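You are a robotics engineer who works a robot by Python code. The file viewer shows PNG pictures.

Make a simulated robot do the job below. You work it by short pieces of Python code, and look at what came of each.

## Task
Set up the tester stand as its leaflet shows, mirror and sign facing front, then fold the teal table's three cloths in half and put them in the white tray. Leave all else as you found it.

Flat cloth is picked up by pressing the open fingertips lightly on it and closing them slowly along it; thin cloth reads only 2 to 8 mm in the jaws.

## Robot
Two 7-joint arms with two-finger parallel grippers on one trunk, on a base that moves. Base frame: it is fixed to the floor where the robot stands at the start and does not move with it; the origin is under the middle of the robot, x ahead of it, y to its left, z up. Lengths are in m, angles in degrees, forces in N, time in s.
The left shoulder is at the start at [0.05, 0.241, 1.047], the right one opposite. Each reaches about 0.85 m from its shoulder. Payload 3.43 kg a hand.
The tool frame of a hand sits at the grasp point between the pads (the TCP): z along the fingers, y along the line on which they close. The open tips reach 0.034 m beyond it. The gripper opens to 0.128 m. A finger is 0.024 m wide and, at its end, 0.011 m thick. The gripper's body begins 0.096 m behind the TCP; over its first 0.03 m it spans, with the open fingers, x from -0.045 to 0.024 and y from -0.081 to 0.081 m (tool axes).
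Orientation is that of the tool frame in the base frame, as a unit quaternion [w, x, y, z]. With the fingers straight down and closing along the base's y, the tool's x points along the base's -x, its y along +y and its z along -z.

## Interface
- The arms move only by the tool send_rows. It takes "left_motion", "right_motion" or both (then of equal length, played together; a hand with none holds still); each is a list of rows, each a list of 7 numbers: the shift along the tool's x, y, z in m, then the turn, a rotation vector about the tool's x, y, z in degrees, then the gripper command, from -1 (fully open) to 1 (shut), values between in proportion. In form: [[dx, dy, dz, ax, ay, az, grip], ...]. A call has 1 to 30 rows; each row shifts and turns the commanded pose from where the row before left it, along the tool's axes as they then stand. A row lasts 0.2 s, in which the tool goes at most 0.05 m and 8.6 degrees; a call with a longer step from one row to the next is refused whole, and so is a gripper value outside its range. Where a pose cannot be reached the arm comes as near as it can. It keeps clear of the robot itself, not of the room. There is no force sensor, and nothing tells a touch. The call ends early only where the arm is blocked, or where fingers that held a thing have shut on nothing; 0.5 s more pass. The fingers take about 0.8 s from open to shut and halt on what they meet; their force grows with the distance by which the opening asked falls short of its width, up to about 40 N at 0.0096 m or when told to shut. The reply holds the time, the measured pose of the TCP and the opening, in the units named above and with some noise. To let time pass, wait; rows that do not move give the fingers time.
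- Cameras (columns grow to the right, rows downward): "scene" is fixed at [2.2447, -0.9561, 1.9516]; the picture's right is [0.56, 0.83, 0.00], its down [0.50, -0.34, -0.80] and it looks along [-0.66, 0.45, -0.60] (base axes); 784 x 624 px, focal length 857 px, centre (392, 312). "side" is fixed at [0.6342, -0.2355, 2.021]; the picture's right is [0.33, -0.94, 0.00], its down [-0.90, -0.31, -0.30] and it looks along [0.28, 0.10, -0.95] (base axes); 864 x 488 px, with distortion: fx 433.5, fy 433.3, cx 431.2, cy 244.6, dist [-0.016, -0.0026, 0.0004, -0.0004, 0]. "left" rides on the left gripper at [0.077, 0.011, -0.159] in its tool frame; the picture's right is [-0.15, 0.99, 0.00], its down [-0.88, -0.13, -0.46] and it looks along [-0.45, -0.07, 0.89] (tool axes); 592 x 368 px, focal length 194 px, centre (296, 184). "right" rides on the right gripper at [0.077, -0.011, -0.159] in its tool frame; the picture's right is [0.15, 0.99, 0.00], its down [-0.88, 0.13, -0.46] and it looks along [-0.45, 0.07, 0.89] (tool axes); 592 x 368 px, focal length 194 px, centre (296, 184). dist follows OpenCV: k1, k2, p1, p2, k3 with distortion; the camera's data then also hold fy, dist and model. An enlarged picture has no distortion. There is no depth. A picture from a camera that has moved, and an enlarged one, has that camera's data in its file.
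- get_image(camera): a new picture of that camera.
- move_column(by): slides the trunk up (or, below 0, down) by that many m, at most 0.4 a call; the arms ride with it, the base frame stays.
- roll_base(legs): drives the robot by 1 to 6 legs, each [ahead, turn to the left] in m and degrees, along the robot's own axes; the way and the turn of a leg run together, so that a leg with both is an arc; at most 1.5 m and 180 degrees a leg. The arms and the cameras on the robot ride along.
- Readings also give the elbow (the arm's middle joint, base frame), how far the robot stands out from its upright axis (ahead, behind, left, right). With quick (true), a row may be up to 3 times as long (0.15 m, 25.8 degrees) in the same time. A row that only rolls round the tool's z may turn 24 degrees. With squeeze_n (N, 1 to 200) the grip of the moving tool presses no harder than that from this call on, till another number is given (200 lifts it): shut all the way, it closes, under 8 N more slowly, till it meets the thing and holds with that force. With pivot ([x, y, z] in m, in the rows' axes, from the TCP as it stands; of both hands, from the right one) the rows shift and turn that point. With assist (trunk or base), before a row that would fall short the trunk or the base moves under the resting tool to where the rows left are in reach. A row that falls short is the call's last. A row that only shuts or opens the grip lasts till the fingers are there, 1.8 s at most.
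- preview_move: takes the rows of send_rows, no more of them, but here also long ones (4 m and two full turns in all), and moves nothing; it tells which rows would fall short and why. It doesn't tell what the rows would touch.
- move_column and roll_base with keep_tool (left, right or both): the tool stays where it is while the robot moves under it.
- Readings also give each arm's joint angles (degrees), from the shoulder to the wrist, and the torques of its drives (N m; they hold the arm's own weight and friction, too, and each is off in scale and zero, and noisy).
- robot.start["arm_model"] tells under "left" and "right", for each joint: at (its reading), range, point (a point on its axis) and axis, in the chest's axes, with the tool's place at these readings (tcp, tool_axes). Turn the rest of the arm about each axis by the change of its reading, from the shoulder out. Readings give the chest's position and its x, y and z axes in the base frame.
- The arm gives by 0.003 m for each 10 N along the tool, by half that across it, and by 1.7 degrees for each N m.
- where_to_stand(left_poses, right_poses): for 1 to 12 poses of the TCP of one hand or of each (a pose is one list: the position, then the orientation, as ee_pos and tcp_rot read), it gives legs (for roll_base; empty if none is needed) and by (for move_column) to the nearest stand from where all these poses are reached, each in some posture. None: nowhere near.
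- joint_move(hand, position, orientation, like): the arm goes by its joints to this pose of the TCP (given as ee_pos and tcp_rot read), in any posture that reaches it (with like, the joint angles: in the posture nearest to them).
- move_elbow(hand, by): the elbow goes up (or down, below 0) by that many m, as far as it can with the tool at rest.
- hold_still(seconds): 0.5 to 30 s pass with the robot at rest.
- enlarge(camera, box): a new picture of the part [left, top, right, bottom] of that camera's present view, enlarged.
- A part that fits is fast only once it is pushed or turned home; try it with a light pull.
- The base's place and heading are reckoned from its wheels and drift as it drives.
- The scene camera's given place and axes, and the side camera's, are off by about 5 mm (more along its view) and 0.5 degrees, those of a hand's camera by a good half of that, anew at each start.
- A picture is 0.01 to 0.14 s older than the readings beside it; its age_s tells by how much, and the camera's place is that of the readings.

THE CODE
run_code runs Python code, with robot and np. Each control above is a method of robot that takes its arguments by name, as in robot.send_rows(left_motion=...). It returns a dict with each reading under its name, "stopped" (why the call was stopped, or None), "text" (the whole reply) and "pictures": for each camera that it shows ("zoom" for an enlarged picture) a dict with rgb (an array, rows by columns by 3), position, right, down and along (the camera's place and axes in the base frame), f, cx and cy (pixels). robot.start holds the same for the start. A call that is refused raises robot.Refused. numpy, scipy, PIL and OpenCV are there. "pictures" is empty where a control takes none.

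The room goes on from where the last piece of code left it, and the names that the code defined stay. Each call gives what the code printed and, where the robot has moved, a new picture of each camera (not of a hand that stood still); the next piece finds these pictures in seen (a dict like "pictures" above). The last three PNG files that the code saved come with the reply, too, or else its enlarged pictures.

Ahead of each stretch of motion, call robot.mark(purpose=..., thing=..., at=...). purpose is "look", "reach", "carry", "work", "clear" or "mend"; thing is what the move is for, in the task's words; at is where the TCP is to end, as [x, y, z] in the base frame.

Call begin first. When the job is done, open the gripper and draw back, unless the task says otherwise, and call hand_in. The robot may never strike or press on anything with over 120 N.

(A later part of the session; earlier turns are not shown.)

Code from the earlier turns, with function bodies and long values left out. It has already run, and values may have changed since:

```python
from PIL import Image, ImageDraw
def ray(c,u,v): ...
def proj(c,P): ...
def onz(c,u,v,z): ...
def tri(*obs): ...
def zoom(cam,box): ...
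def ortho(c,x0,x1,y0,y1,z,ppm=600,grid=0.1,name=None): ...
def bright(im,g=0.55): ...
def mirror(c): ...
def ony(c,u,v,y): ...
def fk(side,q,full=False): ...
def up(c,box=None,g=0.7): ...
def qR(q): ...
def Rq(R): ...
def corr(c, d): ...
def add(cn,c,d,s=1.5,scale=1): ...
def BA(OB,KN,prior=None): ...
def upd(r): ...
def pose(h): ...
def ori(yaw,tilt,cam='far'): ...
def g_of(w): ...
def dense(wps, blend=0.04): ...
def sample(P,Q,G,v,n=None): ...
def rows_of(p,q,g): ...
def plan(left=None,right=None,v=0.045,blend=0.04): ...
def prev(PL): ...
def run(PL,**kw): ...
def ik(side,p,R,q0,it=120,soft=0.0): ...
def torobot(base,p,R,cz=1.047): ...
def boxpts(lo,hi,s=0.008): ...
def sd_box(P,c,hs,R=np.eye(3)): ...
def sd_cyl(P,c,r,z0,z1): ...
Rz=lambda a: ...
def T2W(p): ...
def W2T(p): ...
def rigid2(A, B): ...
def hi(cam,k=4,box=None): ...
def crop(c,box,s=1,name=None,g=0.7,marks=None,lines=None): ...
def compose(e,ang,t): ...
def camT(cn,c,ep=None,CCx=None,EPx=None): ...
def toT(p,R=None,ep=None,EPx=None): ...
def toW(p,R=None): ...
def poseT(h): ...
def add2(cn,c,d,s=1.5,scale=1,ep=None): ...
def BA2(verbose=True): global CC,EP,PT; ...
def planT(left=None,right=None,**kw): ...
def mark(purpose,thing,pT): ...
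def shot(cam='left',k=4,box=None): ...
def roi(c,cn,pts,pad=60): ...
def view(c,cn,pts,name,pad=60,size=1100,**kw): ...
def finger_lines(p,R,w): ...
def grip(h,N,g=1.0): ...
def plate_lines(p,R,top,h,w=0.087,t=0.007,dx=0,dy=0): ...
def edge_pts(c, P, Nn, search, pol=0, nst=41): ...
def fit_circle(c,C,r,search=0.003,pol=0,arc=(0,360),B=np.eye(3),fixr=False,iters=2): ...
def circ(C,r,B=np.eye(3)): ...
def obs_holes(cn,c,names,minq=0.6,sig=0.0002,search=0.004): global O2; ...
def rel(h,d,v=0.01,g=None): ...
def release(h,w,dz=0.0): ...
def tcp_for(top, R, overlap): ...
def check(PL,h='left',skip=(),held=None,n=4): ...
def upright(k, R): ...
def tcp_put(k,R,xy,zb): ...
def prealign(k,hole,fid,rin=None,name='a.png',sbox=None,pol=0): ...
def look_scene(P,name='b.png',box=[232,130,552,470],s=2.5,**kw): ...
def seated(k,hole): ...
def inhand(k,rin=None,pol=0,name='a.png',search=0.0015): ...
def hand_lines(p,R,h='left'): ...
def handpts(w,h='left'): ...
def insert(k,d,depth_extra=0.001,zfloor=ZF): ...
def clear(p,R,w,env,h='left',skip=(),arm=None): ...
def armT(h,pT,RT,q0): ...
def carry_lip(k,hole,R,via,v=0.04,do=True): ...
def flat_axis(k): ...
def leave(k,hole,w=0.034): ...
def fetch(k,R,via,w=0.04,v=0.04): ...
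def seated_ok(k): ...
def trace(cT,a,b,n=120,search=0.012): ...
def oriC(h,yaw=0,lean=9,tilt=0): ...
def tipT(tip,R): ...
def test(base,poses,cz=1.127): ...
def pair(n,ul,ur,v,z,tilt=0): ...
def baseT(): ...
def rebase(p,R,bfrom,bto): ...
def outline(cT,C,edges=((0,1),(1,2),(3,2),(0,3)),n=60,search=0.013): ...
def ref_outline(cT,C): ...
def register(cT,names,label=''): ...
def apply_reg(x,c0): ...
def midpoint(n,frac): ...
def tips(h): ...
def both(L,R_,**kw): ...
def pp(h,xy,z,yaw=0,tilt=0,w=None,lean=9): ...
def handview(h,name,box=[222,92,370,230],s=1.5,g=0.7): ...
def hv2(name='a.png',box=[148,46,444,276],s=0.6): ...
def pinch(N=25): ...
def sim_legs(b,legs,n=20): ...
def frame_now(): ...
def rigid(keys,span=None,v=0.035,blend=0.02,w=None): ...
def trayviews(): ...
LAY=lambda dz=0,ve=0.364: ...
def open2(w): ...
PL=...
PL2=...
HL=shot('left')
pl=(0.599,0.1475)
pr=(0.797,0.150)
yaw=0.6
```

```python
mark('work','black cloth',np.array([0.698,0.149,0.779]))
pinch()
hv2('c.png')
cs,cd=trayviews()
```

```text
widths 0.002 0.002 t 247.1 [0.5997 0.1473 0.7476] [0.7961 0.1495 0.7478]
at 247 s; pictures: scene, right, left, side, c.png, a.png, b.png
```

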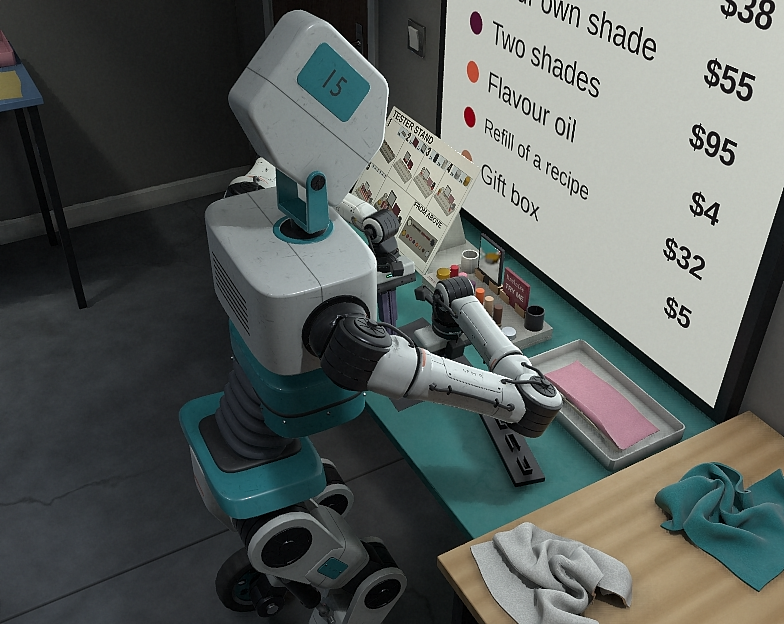

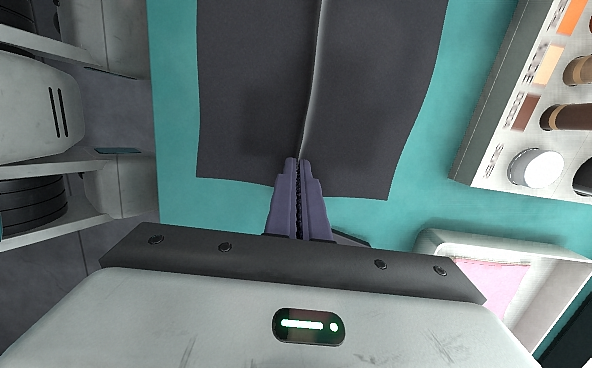

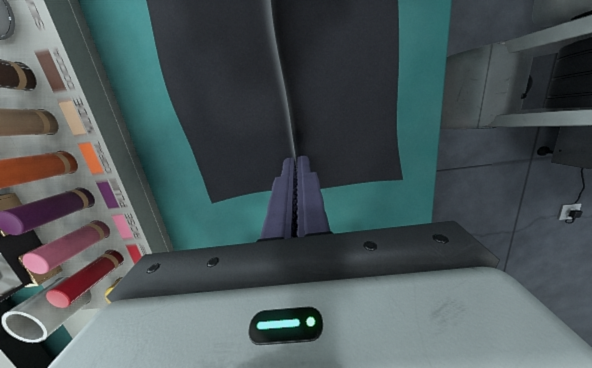

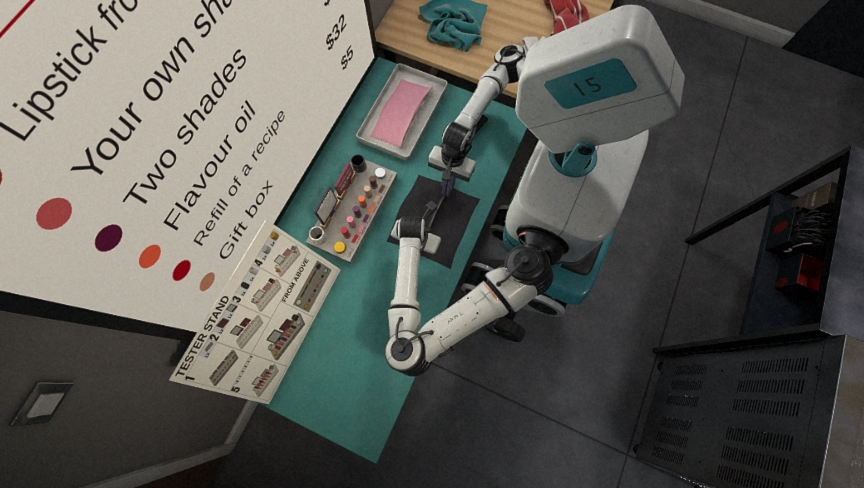

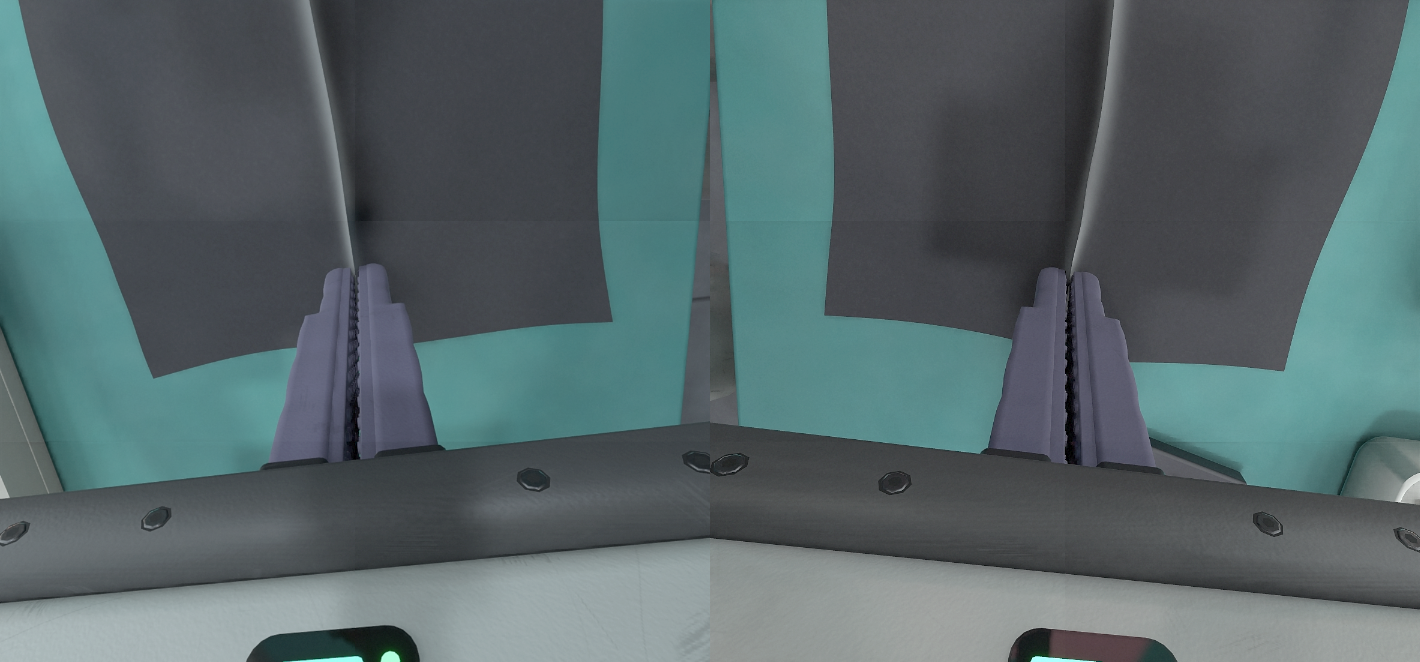

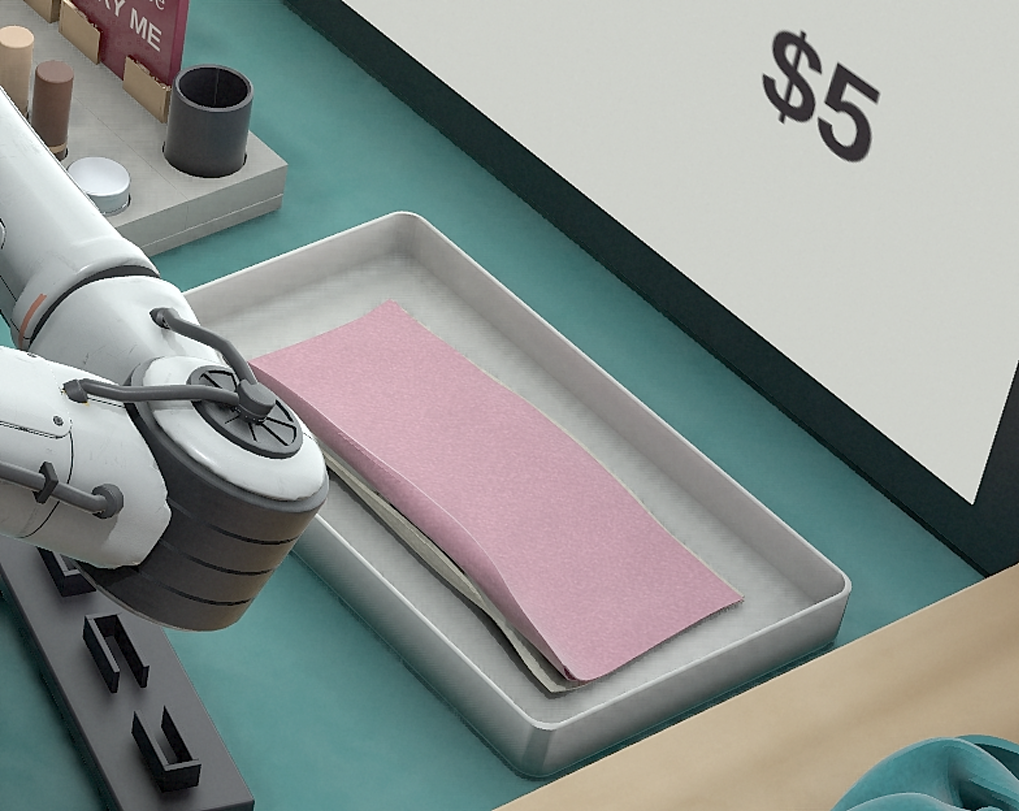

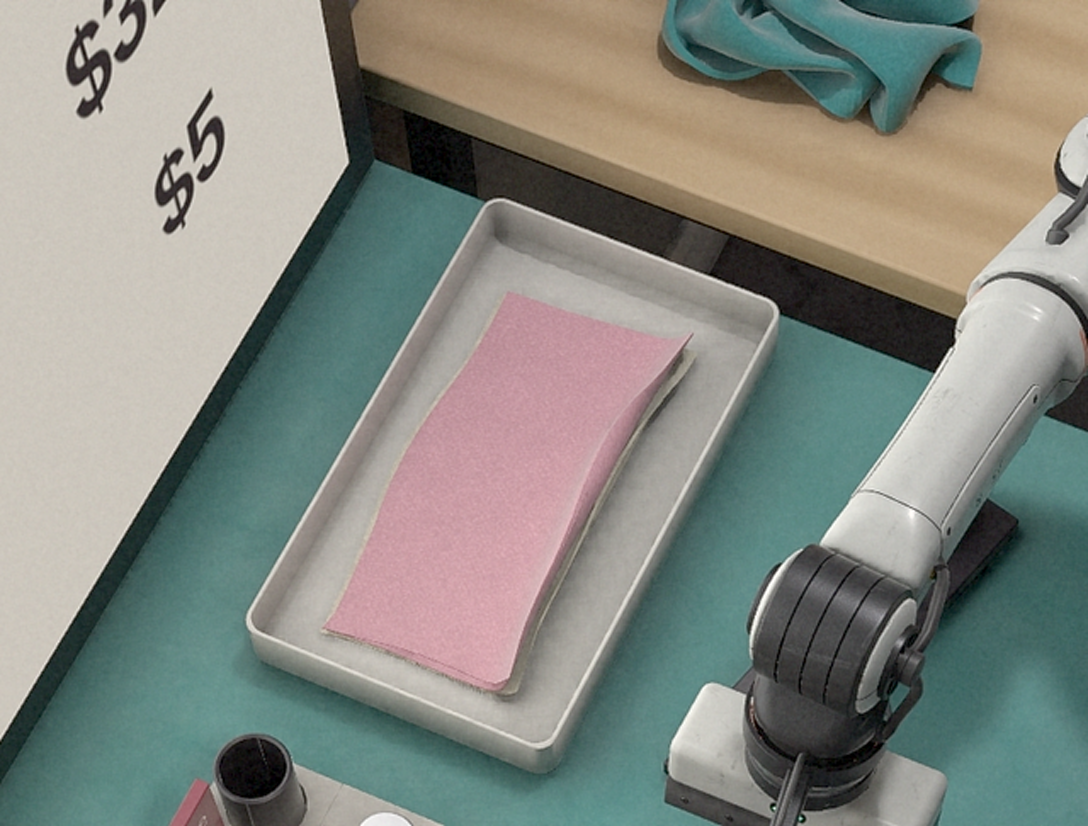

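```python
A=camT('scene',crop(cs,[0,0,784,624],1.3)); B=camT('side',crop(cd,[120,0,760,488],1.7))
print(tri((A,563,668),(B,692,333)))
cb=np.array([(508,682),(522,635),(540,575),(575,500),(595,455),(620,415),(655,378),(692,333)],float)
cbi=np.vstack([a+(b-a)*np.linspace(0,1,40)[:,None] for a,b in zip(cb[:-1],cb[1:])])
for a in [(250,365),(300,403),(345,436),(400,477),(458,522),(490,562),(520,610)]:
    r=min((tri((A,*a),(B,*b)) for b in cbi),key=lambda t:t[1]); print(a,r[0],round(r[1],4))
crop(zoom('scene',[540,370,660,466]),[0,0,784,624],1.4,'a.png');
```

```text
(array([1.1278, 0.3506, 0.7692]), np.float64(0.00033695918476971294))
(250, 365) [0.897  0.3514 0.7723] 0.0001
(300, 403) [0.9282 0.3583 0.7687] 0.0
(345, 436) [0.958  0.3623 0.769 ] 0.0
(400, 477) [0.9971 0.3632 0.7736] 0.0001
(458, 522) [1.038  0.3632 0.7782] 0.0
(490, 562) [1.063  0.362  0.7743] 0.0
(520, 610) [1.0894 0.3584 0.7681] 0.0
at 247 s; pictures: a.png
```

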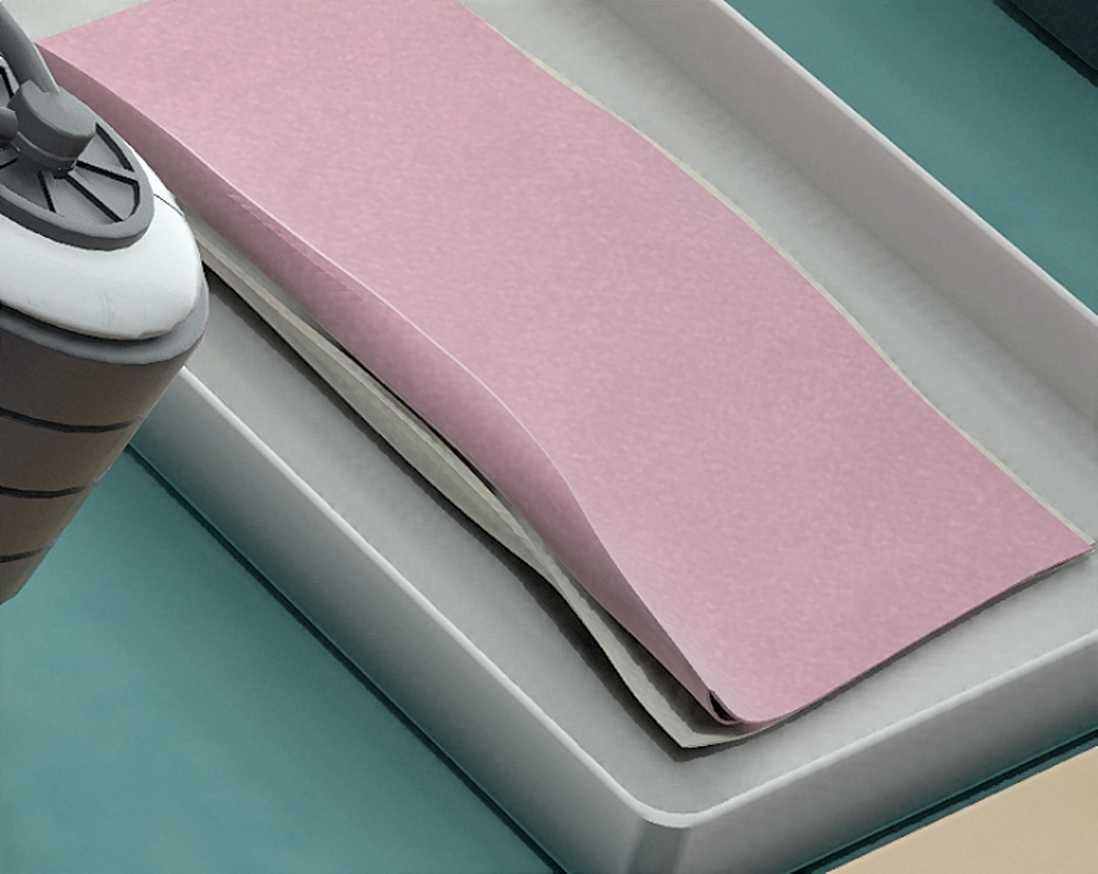

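```python
f,s0=frame_now(); print(f,s0)
PL=rigid([[f[0],f[1],0.88,f[3],0],[0.745,0.185,0.925,0,4]],v=0.025,blend=0.025)
check(PL,'left');check(PL,'right'); t=prev(PL); print(t)
if 'every row is in reach' in t:
    mark('work','black cloth',np.array([0.745,0.183,0.958]))
    run(PL); print(frame_now()); hv2('a.png')
```

```text
[ 0.6979  0.1484  0.7477  0.644  -0.0486] 0.19640461030342724
clear [(0.137, 'stand', 'body', 0), (0.139, 'rose', 'body', 0), (0.141, 'cherry', 'body', 0), (0.141, 'plum', 'body', 0)] joint margin 12 rows 10 q [ 89.  50. -75. 125. -84.  92. -14.]
clear [(0.055, 'rack', 'fin', 0), (0.092, 'wood', 'sph12', 0), (0.126, 'trayL', 'body', 0), (0.126, 'trayN', 'body', 0)] joint margin 13 rows 10 q [ 80.  28. -66. 117. -93. 102.  -6.]
every row is in reach
left n 10 err mm [ 1.  -0.3 -2.1] deg [-0.29  0.17  0.24] w 0.002 q [89.7, 50.2, -76.0, 124.7, -83.9, 91.9, -13.5] chest z 1.1234
right n 10 err mm [ 1.   0.5 -2.2] deg [0.   0.19 0.21] w 0.002 q [82.4, 29.2, -69.1, 116.6, -91.3, 98.8, -6.3] chest z 1.1234
(array([0.7459, 0.1851, 0.9228, 0.2581, 3.8493]), np.float64(0.19638550599625704))
at 251 s; pictures: scene, right, left, side, a.png
```

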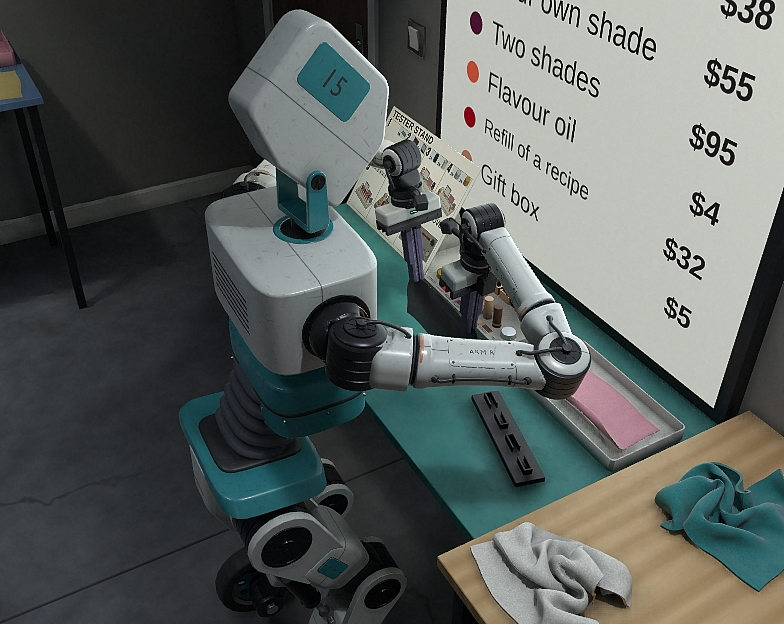

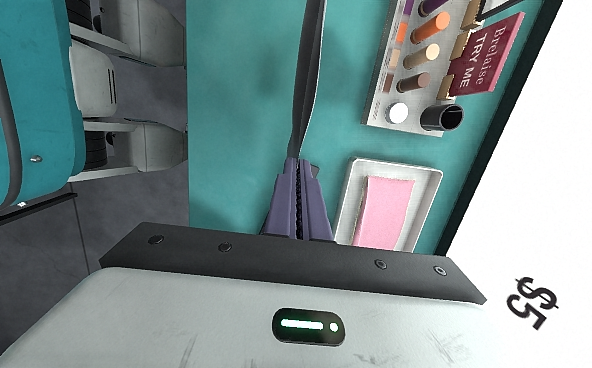

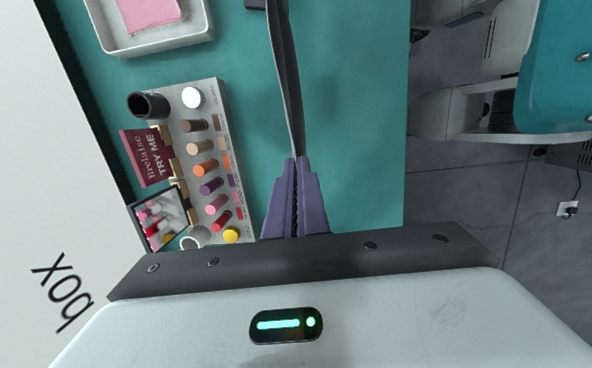

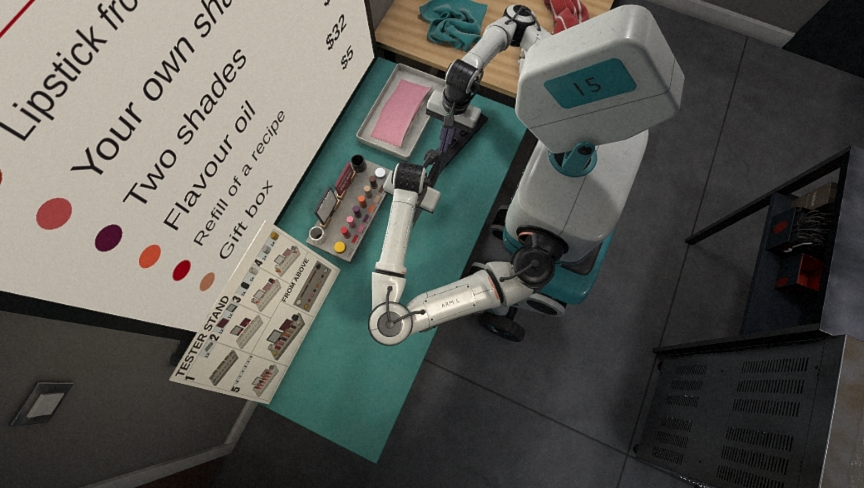

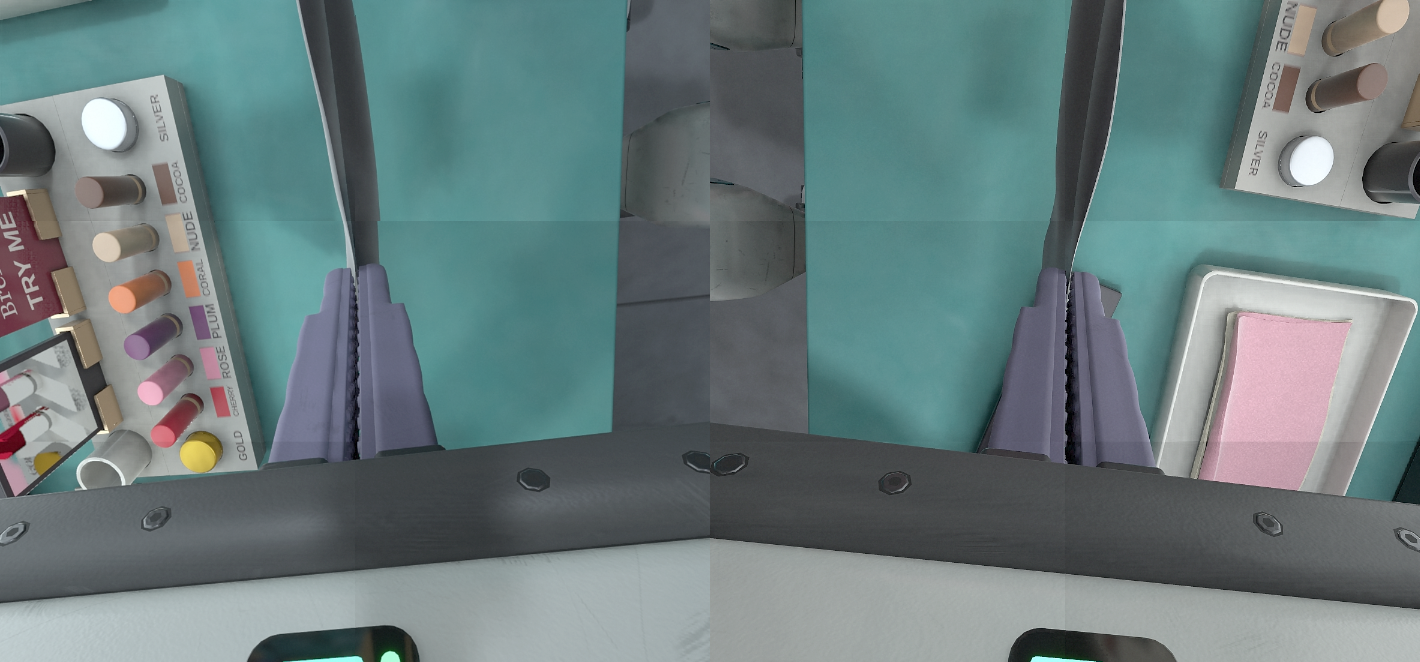

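```python
PL=rigid([[0.965,0.315,0.928,-3,19],[1.0,0.41,0.92,-1,29],[1.002,0.450,0.895,0,35]],v=0.03,blend=0.03)
check(PL,'left');check(PL,'right'); t=prev(PL); print(t)
if 'every row is in reach' in t:
    mark('carry','black cloth',np.array([1.002,0.327,0.803]))
    run(PL); print(frame_now())
    cs,cd=trayviews(); hv2('c.png')
```

```text
clear [(0.119, 'trayL', 'fin', 15), (0.12, 'trayF', 'fin', 15), (0.121, 'wall', 'fin', 15), (0.134, 'cocoa', 'fin', 5)] joint margin 19 rows 15 q [  89.   -3.  -91.   64. -120.   68.  -18.]
clear [(0.099, 'wood', 'fin', 15), (0.118, 'trayR', 'fin', 15), (0.12, 'trayF', 'fin', 15), (0.121, 'wall', 'fin', 15)] joint margin 16 rows 15 q [  71.   54.  -64.   89. -111.   65.  -62.]
every row is in reach
left n 15 err mm [ 0.1 -0.1 -0.1] deg [ 0.33  0.13 -0.09] w 0.002 q [89.2, -3.0, -90.9, 64.2, -121.2, 68.4, -18.0] chest z 1.1235
right n 15 err mm [-0.1  0.3  0.2] deg [ 0.03 -0.37  0.18] w 0.002 q [70.5, 53.8, -63.6, 88.8, -111.2, 65.2, -62.1] chest z 1.1235
(array([ 1.002 ,  0.4502,  0.8951,  0.0612, 35.1436]), np.float64(0.19638541355949862))
at 255 s; pictures: scene, right, left, side, a.png, b.png, c.png
```

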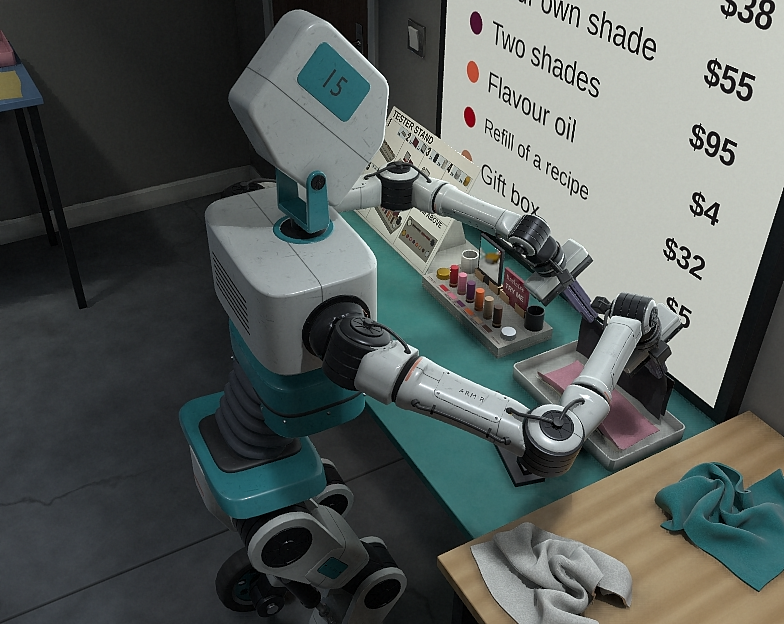

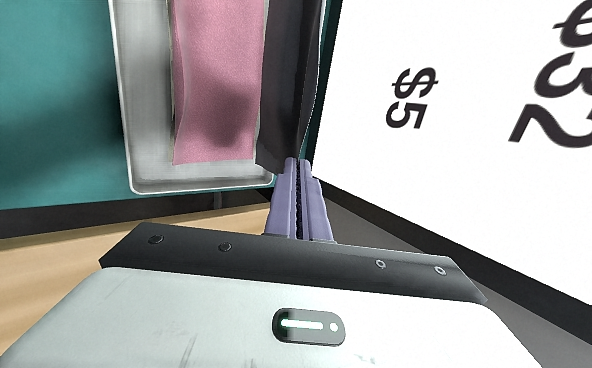

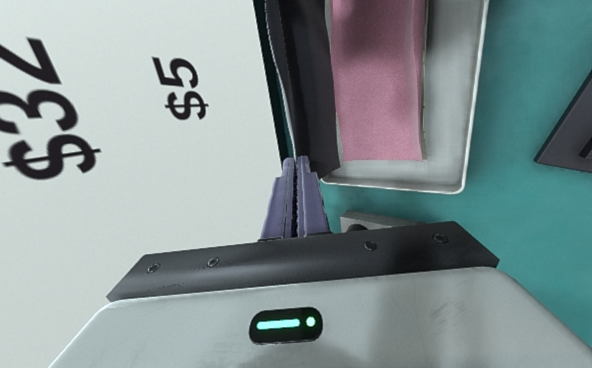

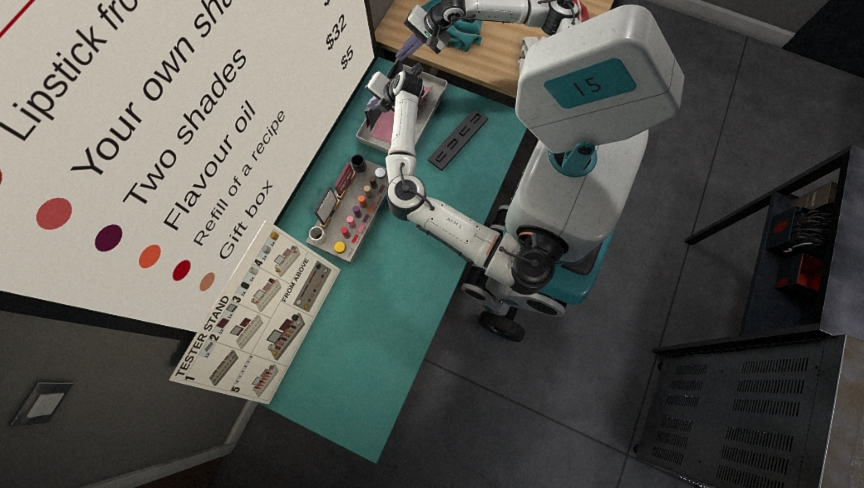

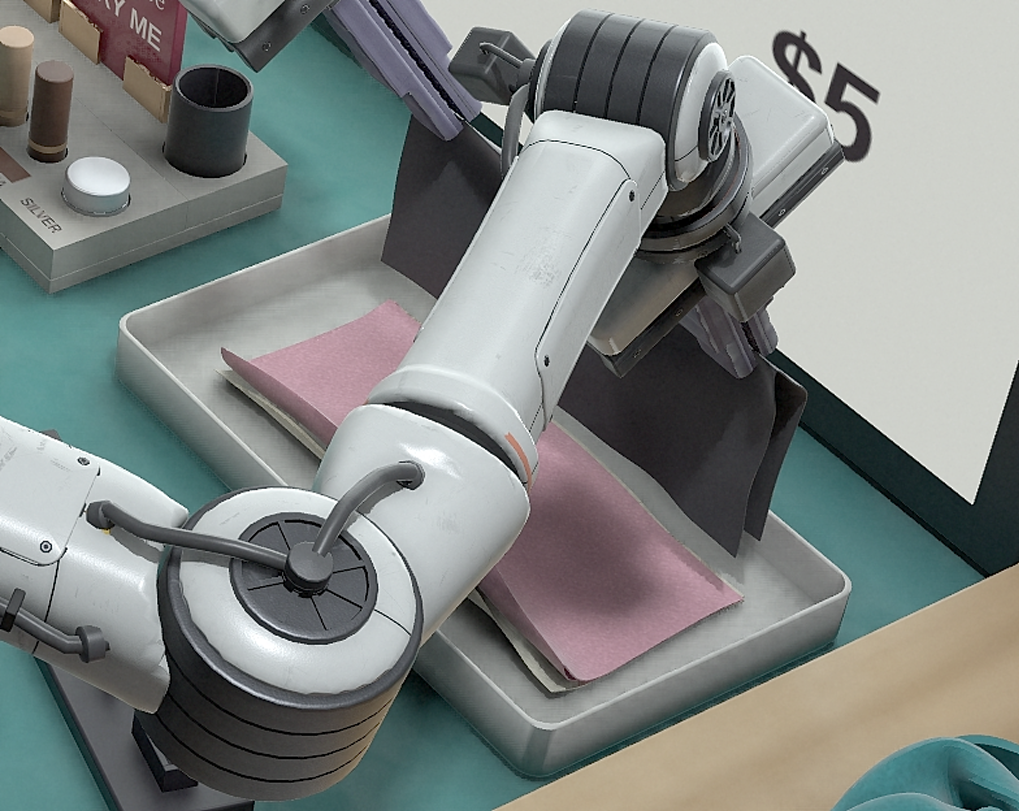

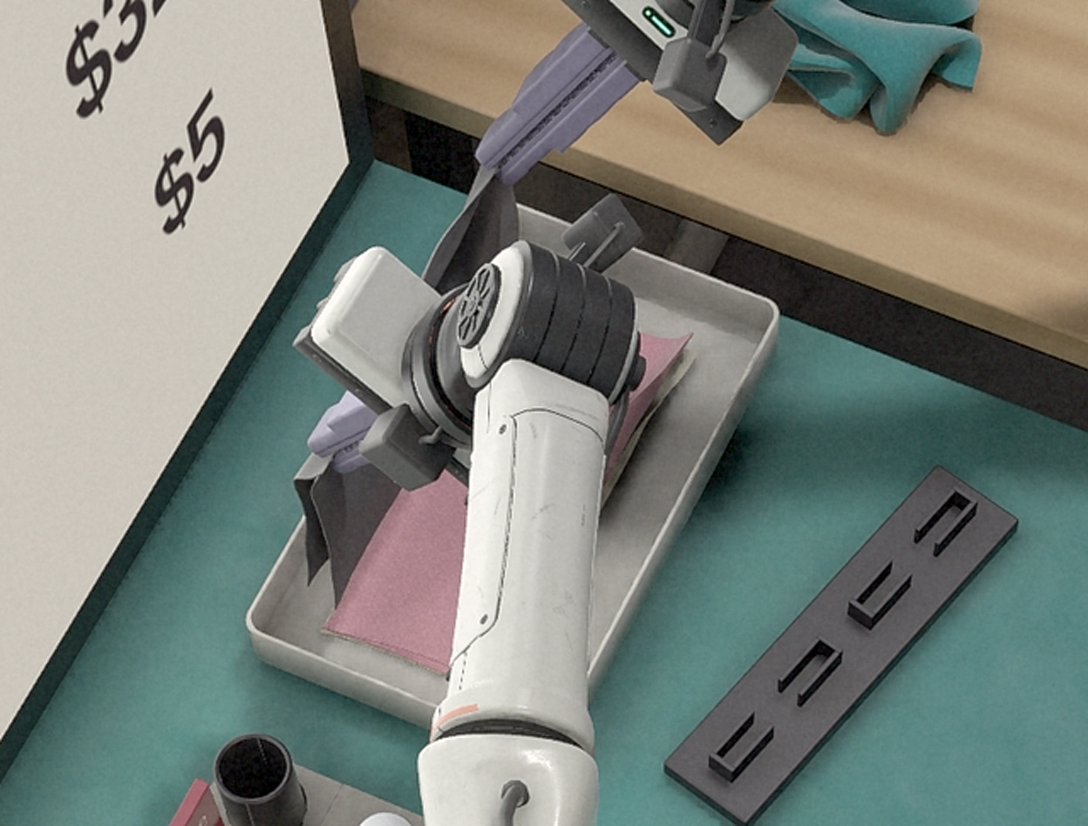

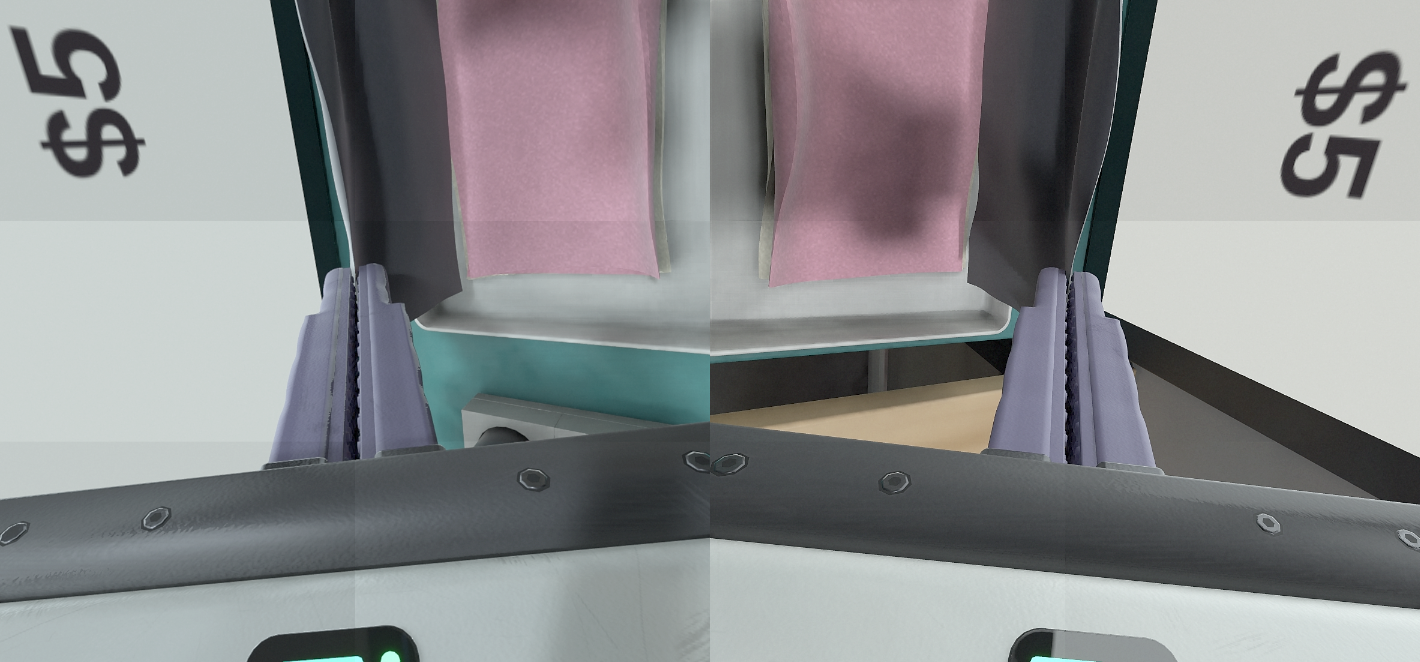

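```python
A=camT('scene',crop(cs,[0,0,784,624],1.3)); B=camT('side',crop(cd,[120,0,760,488],1.7))
Lc=shot('left',4,[148,46,444,276]); Lc=camT('left',crop(Lc,[0,0,9999,9999],0.6))
Rc=shot('right',4,[148,46,444,276]); Rc=camT('right',crop(Rc,[0,0,9999,9999],0.6))
print('black L bottom near',tri((A,381,261),(B,334,610),(Lc,462,291)))
print('black R bottom near',tri((A,736,557),(Rc,968-710,283)))
print('pink far L',tri((A,388,301),(B,326,629),(Lc,472,278)))
print('pink far R',tri((A,743,598),(Rc,961-710,271)))
keys=[[1.002,0.448,0.870,0,35],[1.002,0.420,0.849,0,35],[1.002,0.377,0.807,0,35],[1.002,0.346,0.776,0,35]]
PL=rigid(keys,v=0.014,blend=0.008)
check(PL,'left');check(PL,'right'); print(prev(PL))
PL2=rigid(keys,v=0.014,blend=0.008,w=0.018)
for h in PL2: PL2[h]=(PL2[h][0],PL2[h][1],np.full(len(PL2[h][2]),g_of(0.018)))
check(PL2,'left');check(PL2,'right')
Image.fromarray(Lc['rgb']).save('a.png')
```

```text
black L bottom near (array([0.872 , 0.4528, 0.7809]), np.float64(0.0015317136763589325))
black R bottom near (array([1.1246, 0.453 , 0.7881]), np.float64(0.0011798155993122297))
pink far L (array([0.8732, 0.4609, 0.7519]), np.float64(0.00117253289465701))
pink far R (array([1.125 , 0.4636, 0.7568]), np.float64(4.034300653157032e-05))
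clear [(0.011, 'trayN', 'fin', 13), (0.02, 'tray', 'fin', 13), (0.044, 'trayL', 'fin', 13), (0.064, 'rack', 'fin', 13)] joint margin 20 rows 13 q [  79.    1. -101.   85. -137.   70.    6.]
clear [(0.011, 'trayN', 'fin', 13), (0.02, 'tray', 'fin', 13), (0.042, 'trayR', 'fin', 13), (0.043, 'wood', 'body', 13)] joint margin 35 rows 13 q [  52.   68.  -68.  109. -125.   49.  -47.]
every row is in reach
clear [(0.004, 'trayN', 'fin', 13), (0.016, 'tray', 'fin', 13), (0.043, 'trayL', 'fin', 13), (0.057, 'rack', 'fin', 13)] joint margin 20 rows 13 q [  79.    1. -101.   85. -137.   70.    6.]
clear [(0.004, 'trayN', 'fin', 13), (0.016, 'tray', 'fin', 13), (0.041, 'trayR', 'fin', 13), (0.043, 'wood', 'body', 13)] joint margin 35 rows 13 q [  52.   68.  -68.  109. -125.   49.  -47.]
at 255 s; pictures: scene, side, a.png
```

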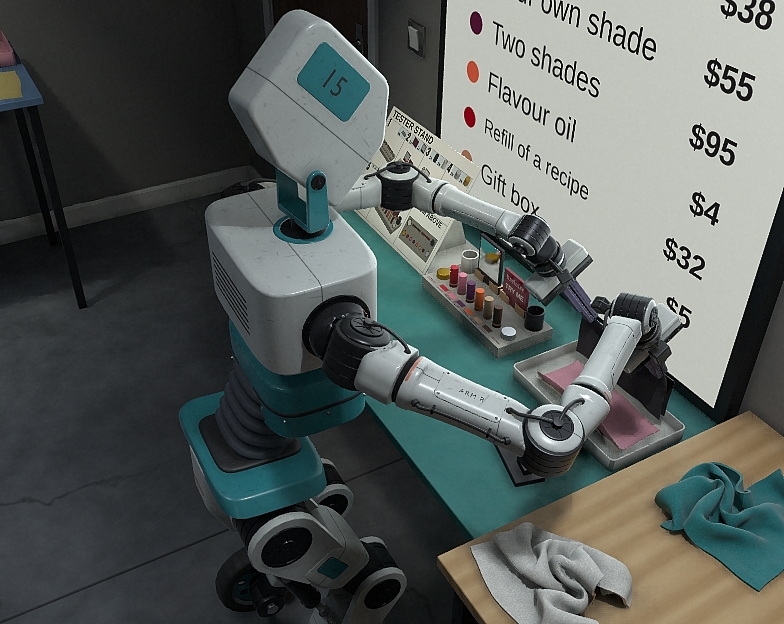

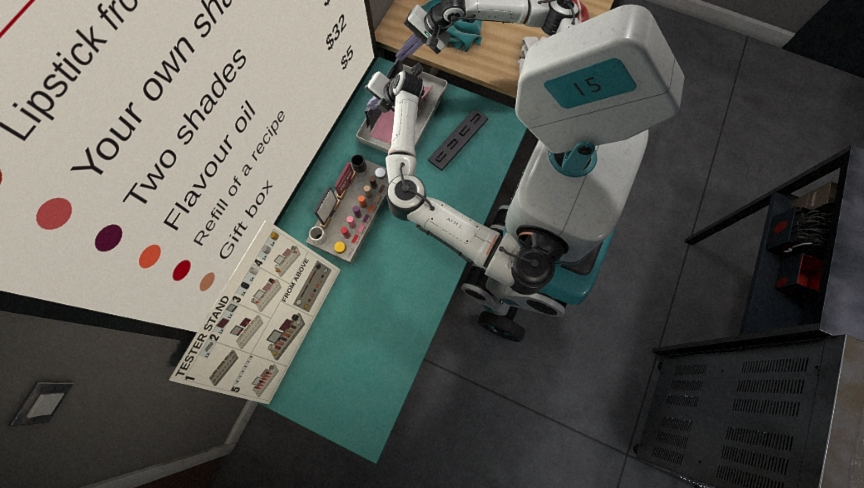

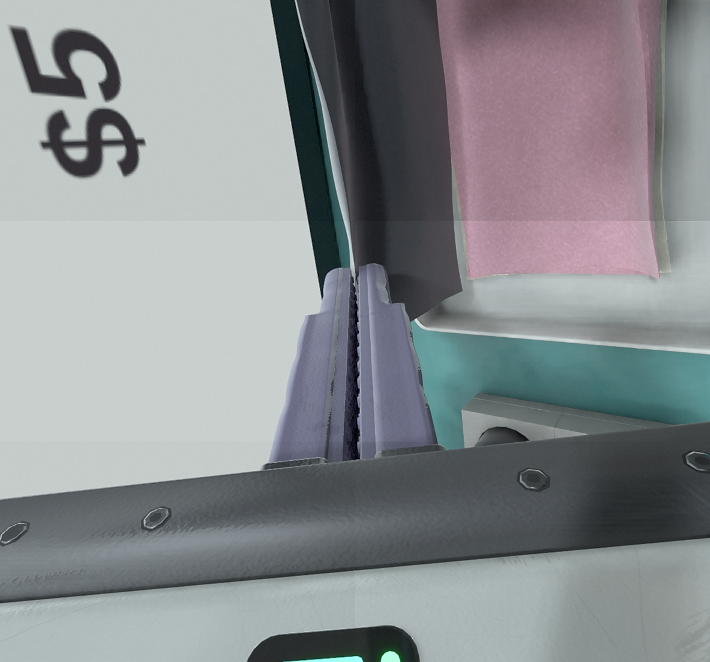

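```python
keys=[[1.002,0.455,0.870,0,35],[1.002,0.427,0.849,0,35],[1.002,0.383,0.807,0,35],[1.002,0.349,0.777,0,35]]
PL=rigid(keys,v=0.014,blend=0.008)
check(PL,'left');check(PL,'right'); t=prev(PL); print(t)
if 'every row is in reach' in t:
    run(PL); print(frame_now())
    cs,cd=trayviews(); hv2('c.png')
```

```text
clear [(0.014, 'trayN', 'fin', 14), (0.021, 'tray', 'fin', 14), (0.044, 'trayL', 'fin', 14), (0.067, 'rack', 'body', 14)] joint margin 19 rows 14 q [  79.    1. -101.   84. -137.   70.    5.]
clear [(0.014, 'trayN', 'fin', 14), (0.021, 'tray', 'fin', 14), (0.042, 'trayR', 'fin', 14), (0.043, 'wood', 'body', 14)] joint margin 35 rows 14 q [  52.   68.  -68.  109. -125.   49.  -47.]
every row is in reach
left n 14 err mm [-0.4 -0.4  0.6] deg [-0.38 -0.15 -0.25] w 0.002 q [78.7, 0.8, -100.3, 84.7, -136.6, 70.2, 4.6] chest z 1.1233
right n 14 err mm [-0.8 -0.4  0.3] deg [-0.09  0.35  0.18] w 0.002 q [53.0, 67.9, -69.3, 108.6, -124.2, 48.4, -47.3] chest z 1.1233
(array([ 1.0014,  0.3485,  0.7774,  0.0169, 34.755 ]), np.float64(0.1955615379547155))
at 259 s; pictures: scene, right, left, side, a.png, b.png, c.png
```

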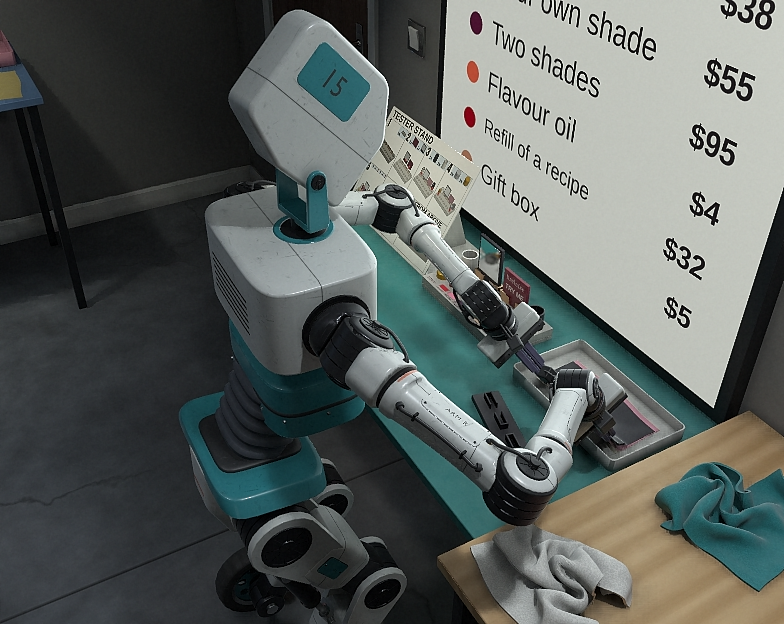

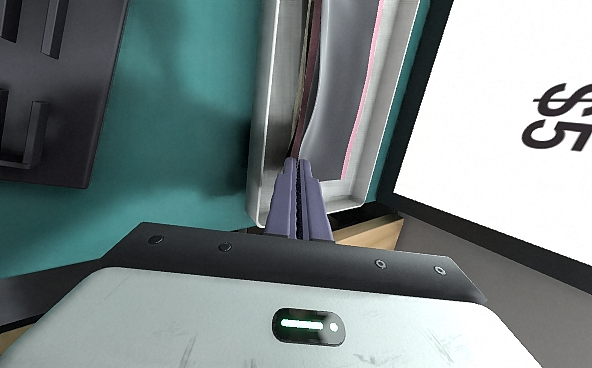

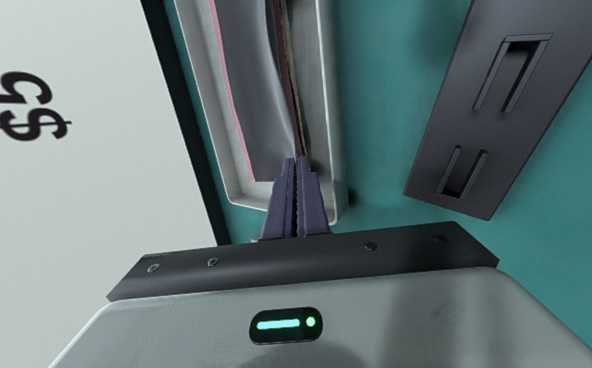

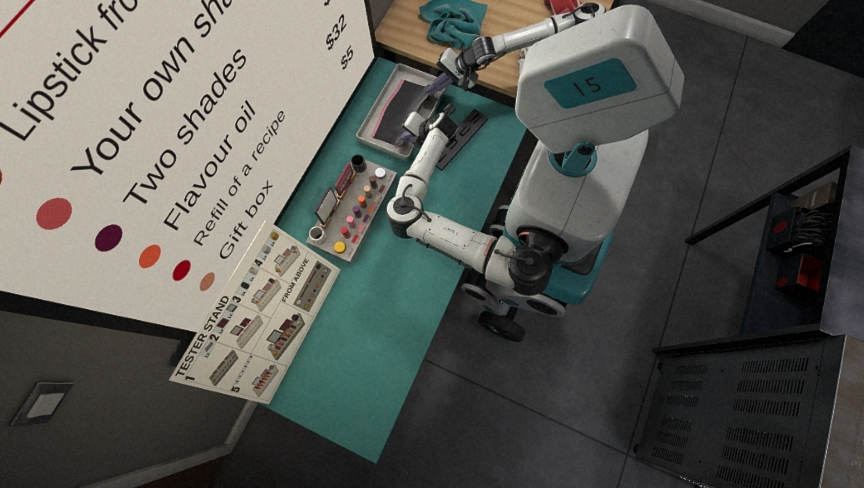

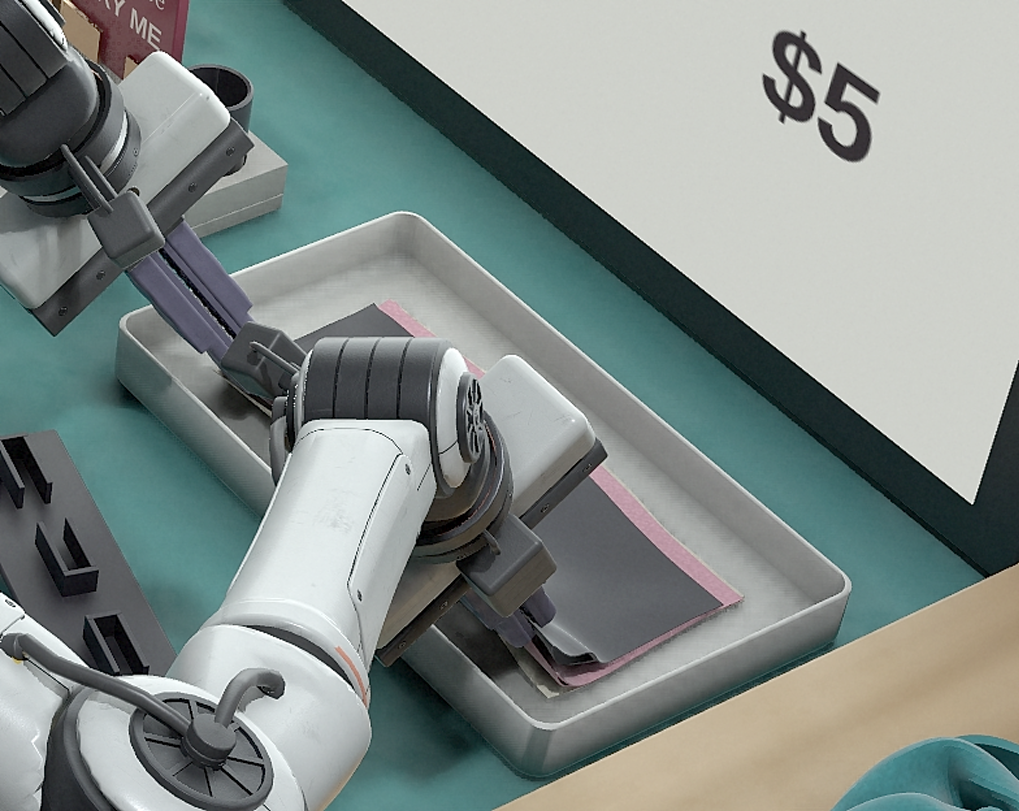

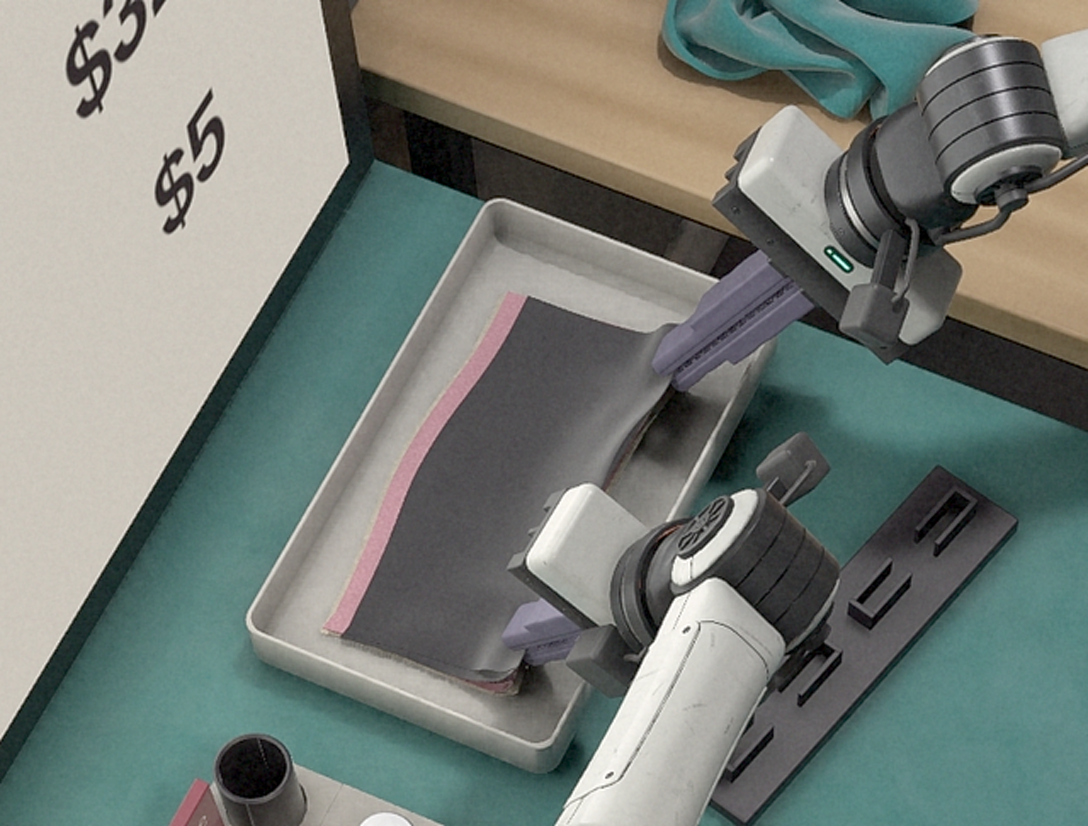

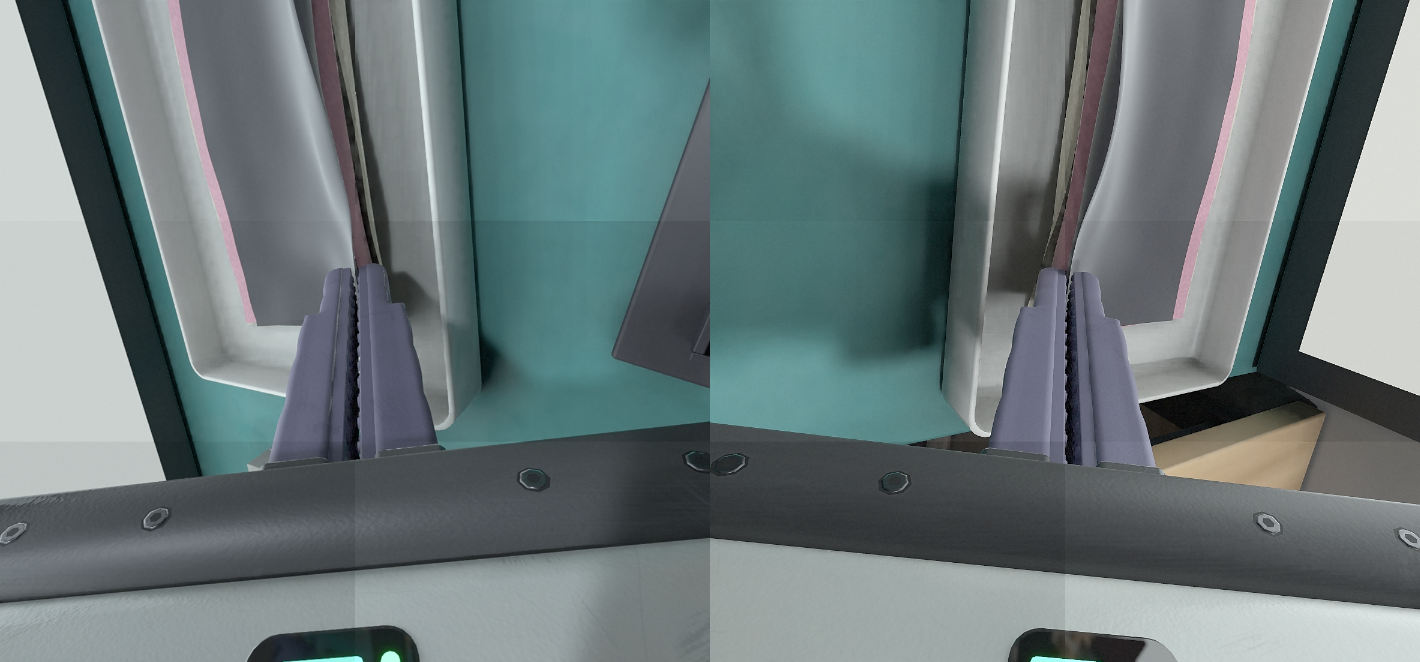

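```python
f,_=frame_now()
mark('clear','black cloth',np.array([f[0],f[1]-0.06,f[2]+0.105]))
open2(0.018)
f,_=frame_now()
PL=rigid([[f[0],f[1]-0.015,f[2]+0.021,0,35],[f[0],f[1]-0.045,f[2]+0.075,0,28]],v=0.022,blend=0.008)
check(PL,'left');check(PL,'right')
run(PL)
cs,cd=trayviews(); hv2('c.png')
```

```text
0.018 0.018
clear [(0.006, 'trayN', 'fin', 0), (0.017, 'tray', 'fin', 0), (0.043, 'trayL', 'fin', 0), (0.059, 'rack', 'fin', 0)] joint margin 24 rows 6 q [  86.    2.  -92.   93. -123.   81.    3.]
clear [(0.006, 'trayN', 'fin', 0), (0.017, 'tray', 'fin', 0), (0.043, 'trayR', 'fin', 0), (0.045, 'wood', 'body', 0)] joint margin 27 rows 6 q [  62.   73.  -65.  117. -109.   65.  -49.]
left n 6 err mm [ 1.  -0.   0.2] deg [-0.11  0.02  0.18] w 0.018 q [85.5, 2.0, -91.6, 92.5, -122.9, 80.7, 2.9] chest z 1.1232
right n 6 err mm [-0.2 -0.2  0. ] deg [-0.04 -0.38  0.22] w 0.018 q [61.1, 73.2, -63.9, 117.5, -109.8, 65.3, -49.5] chest z 1.1232
at 261 s; pictures: scene, right, left, side, a.png, b.png, c.png
```

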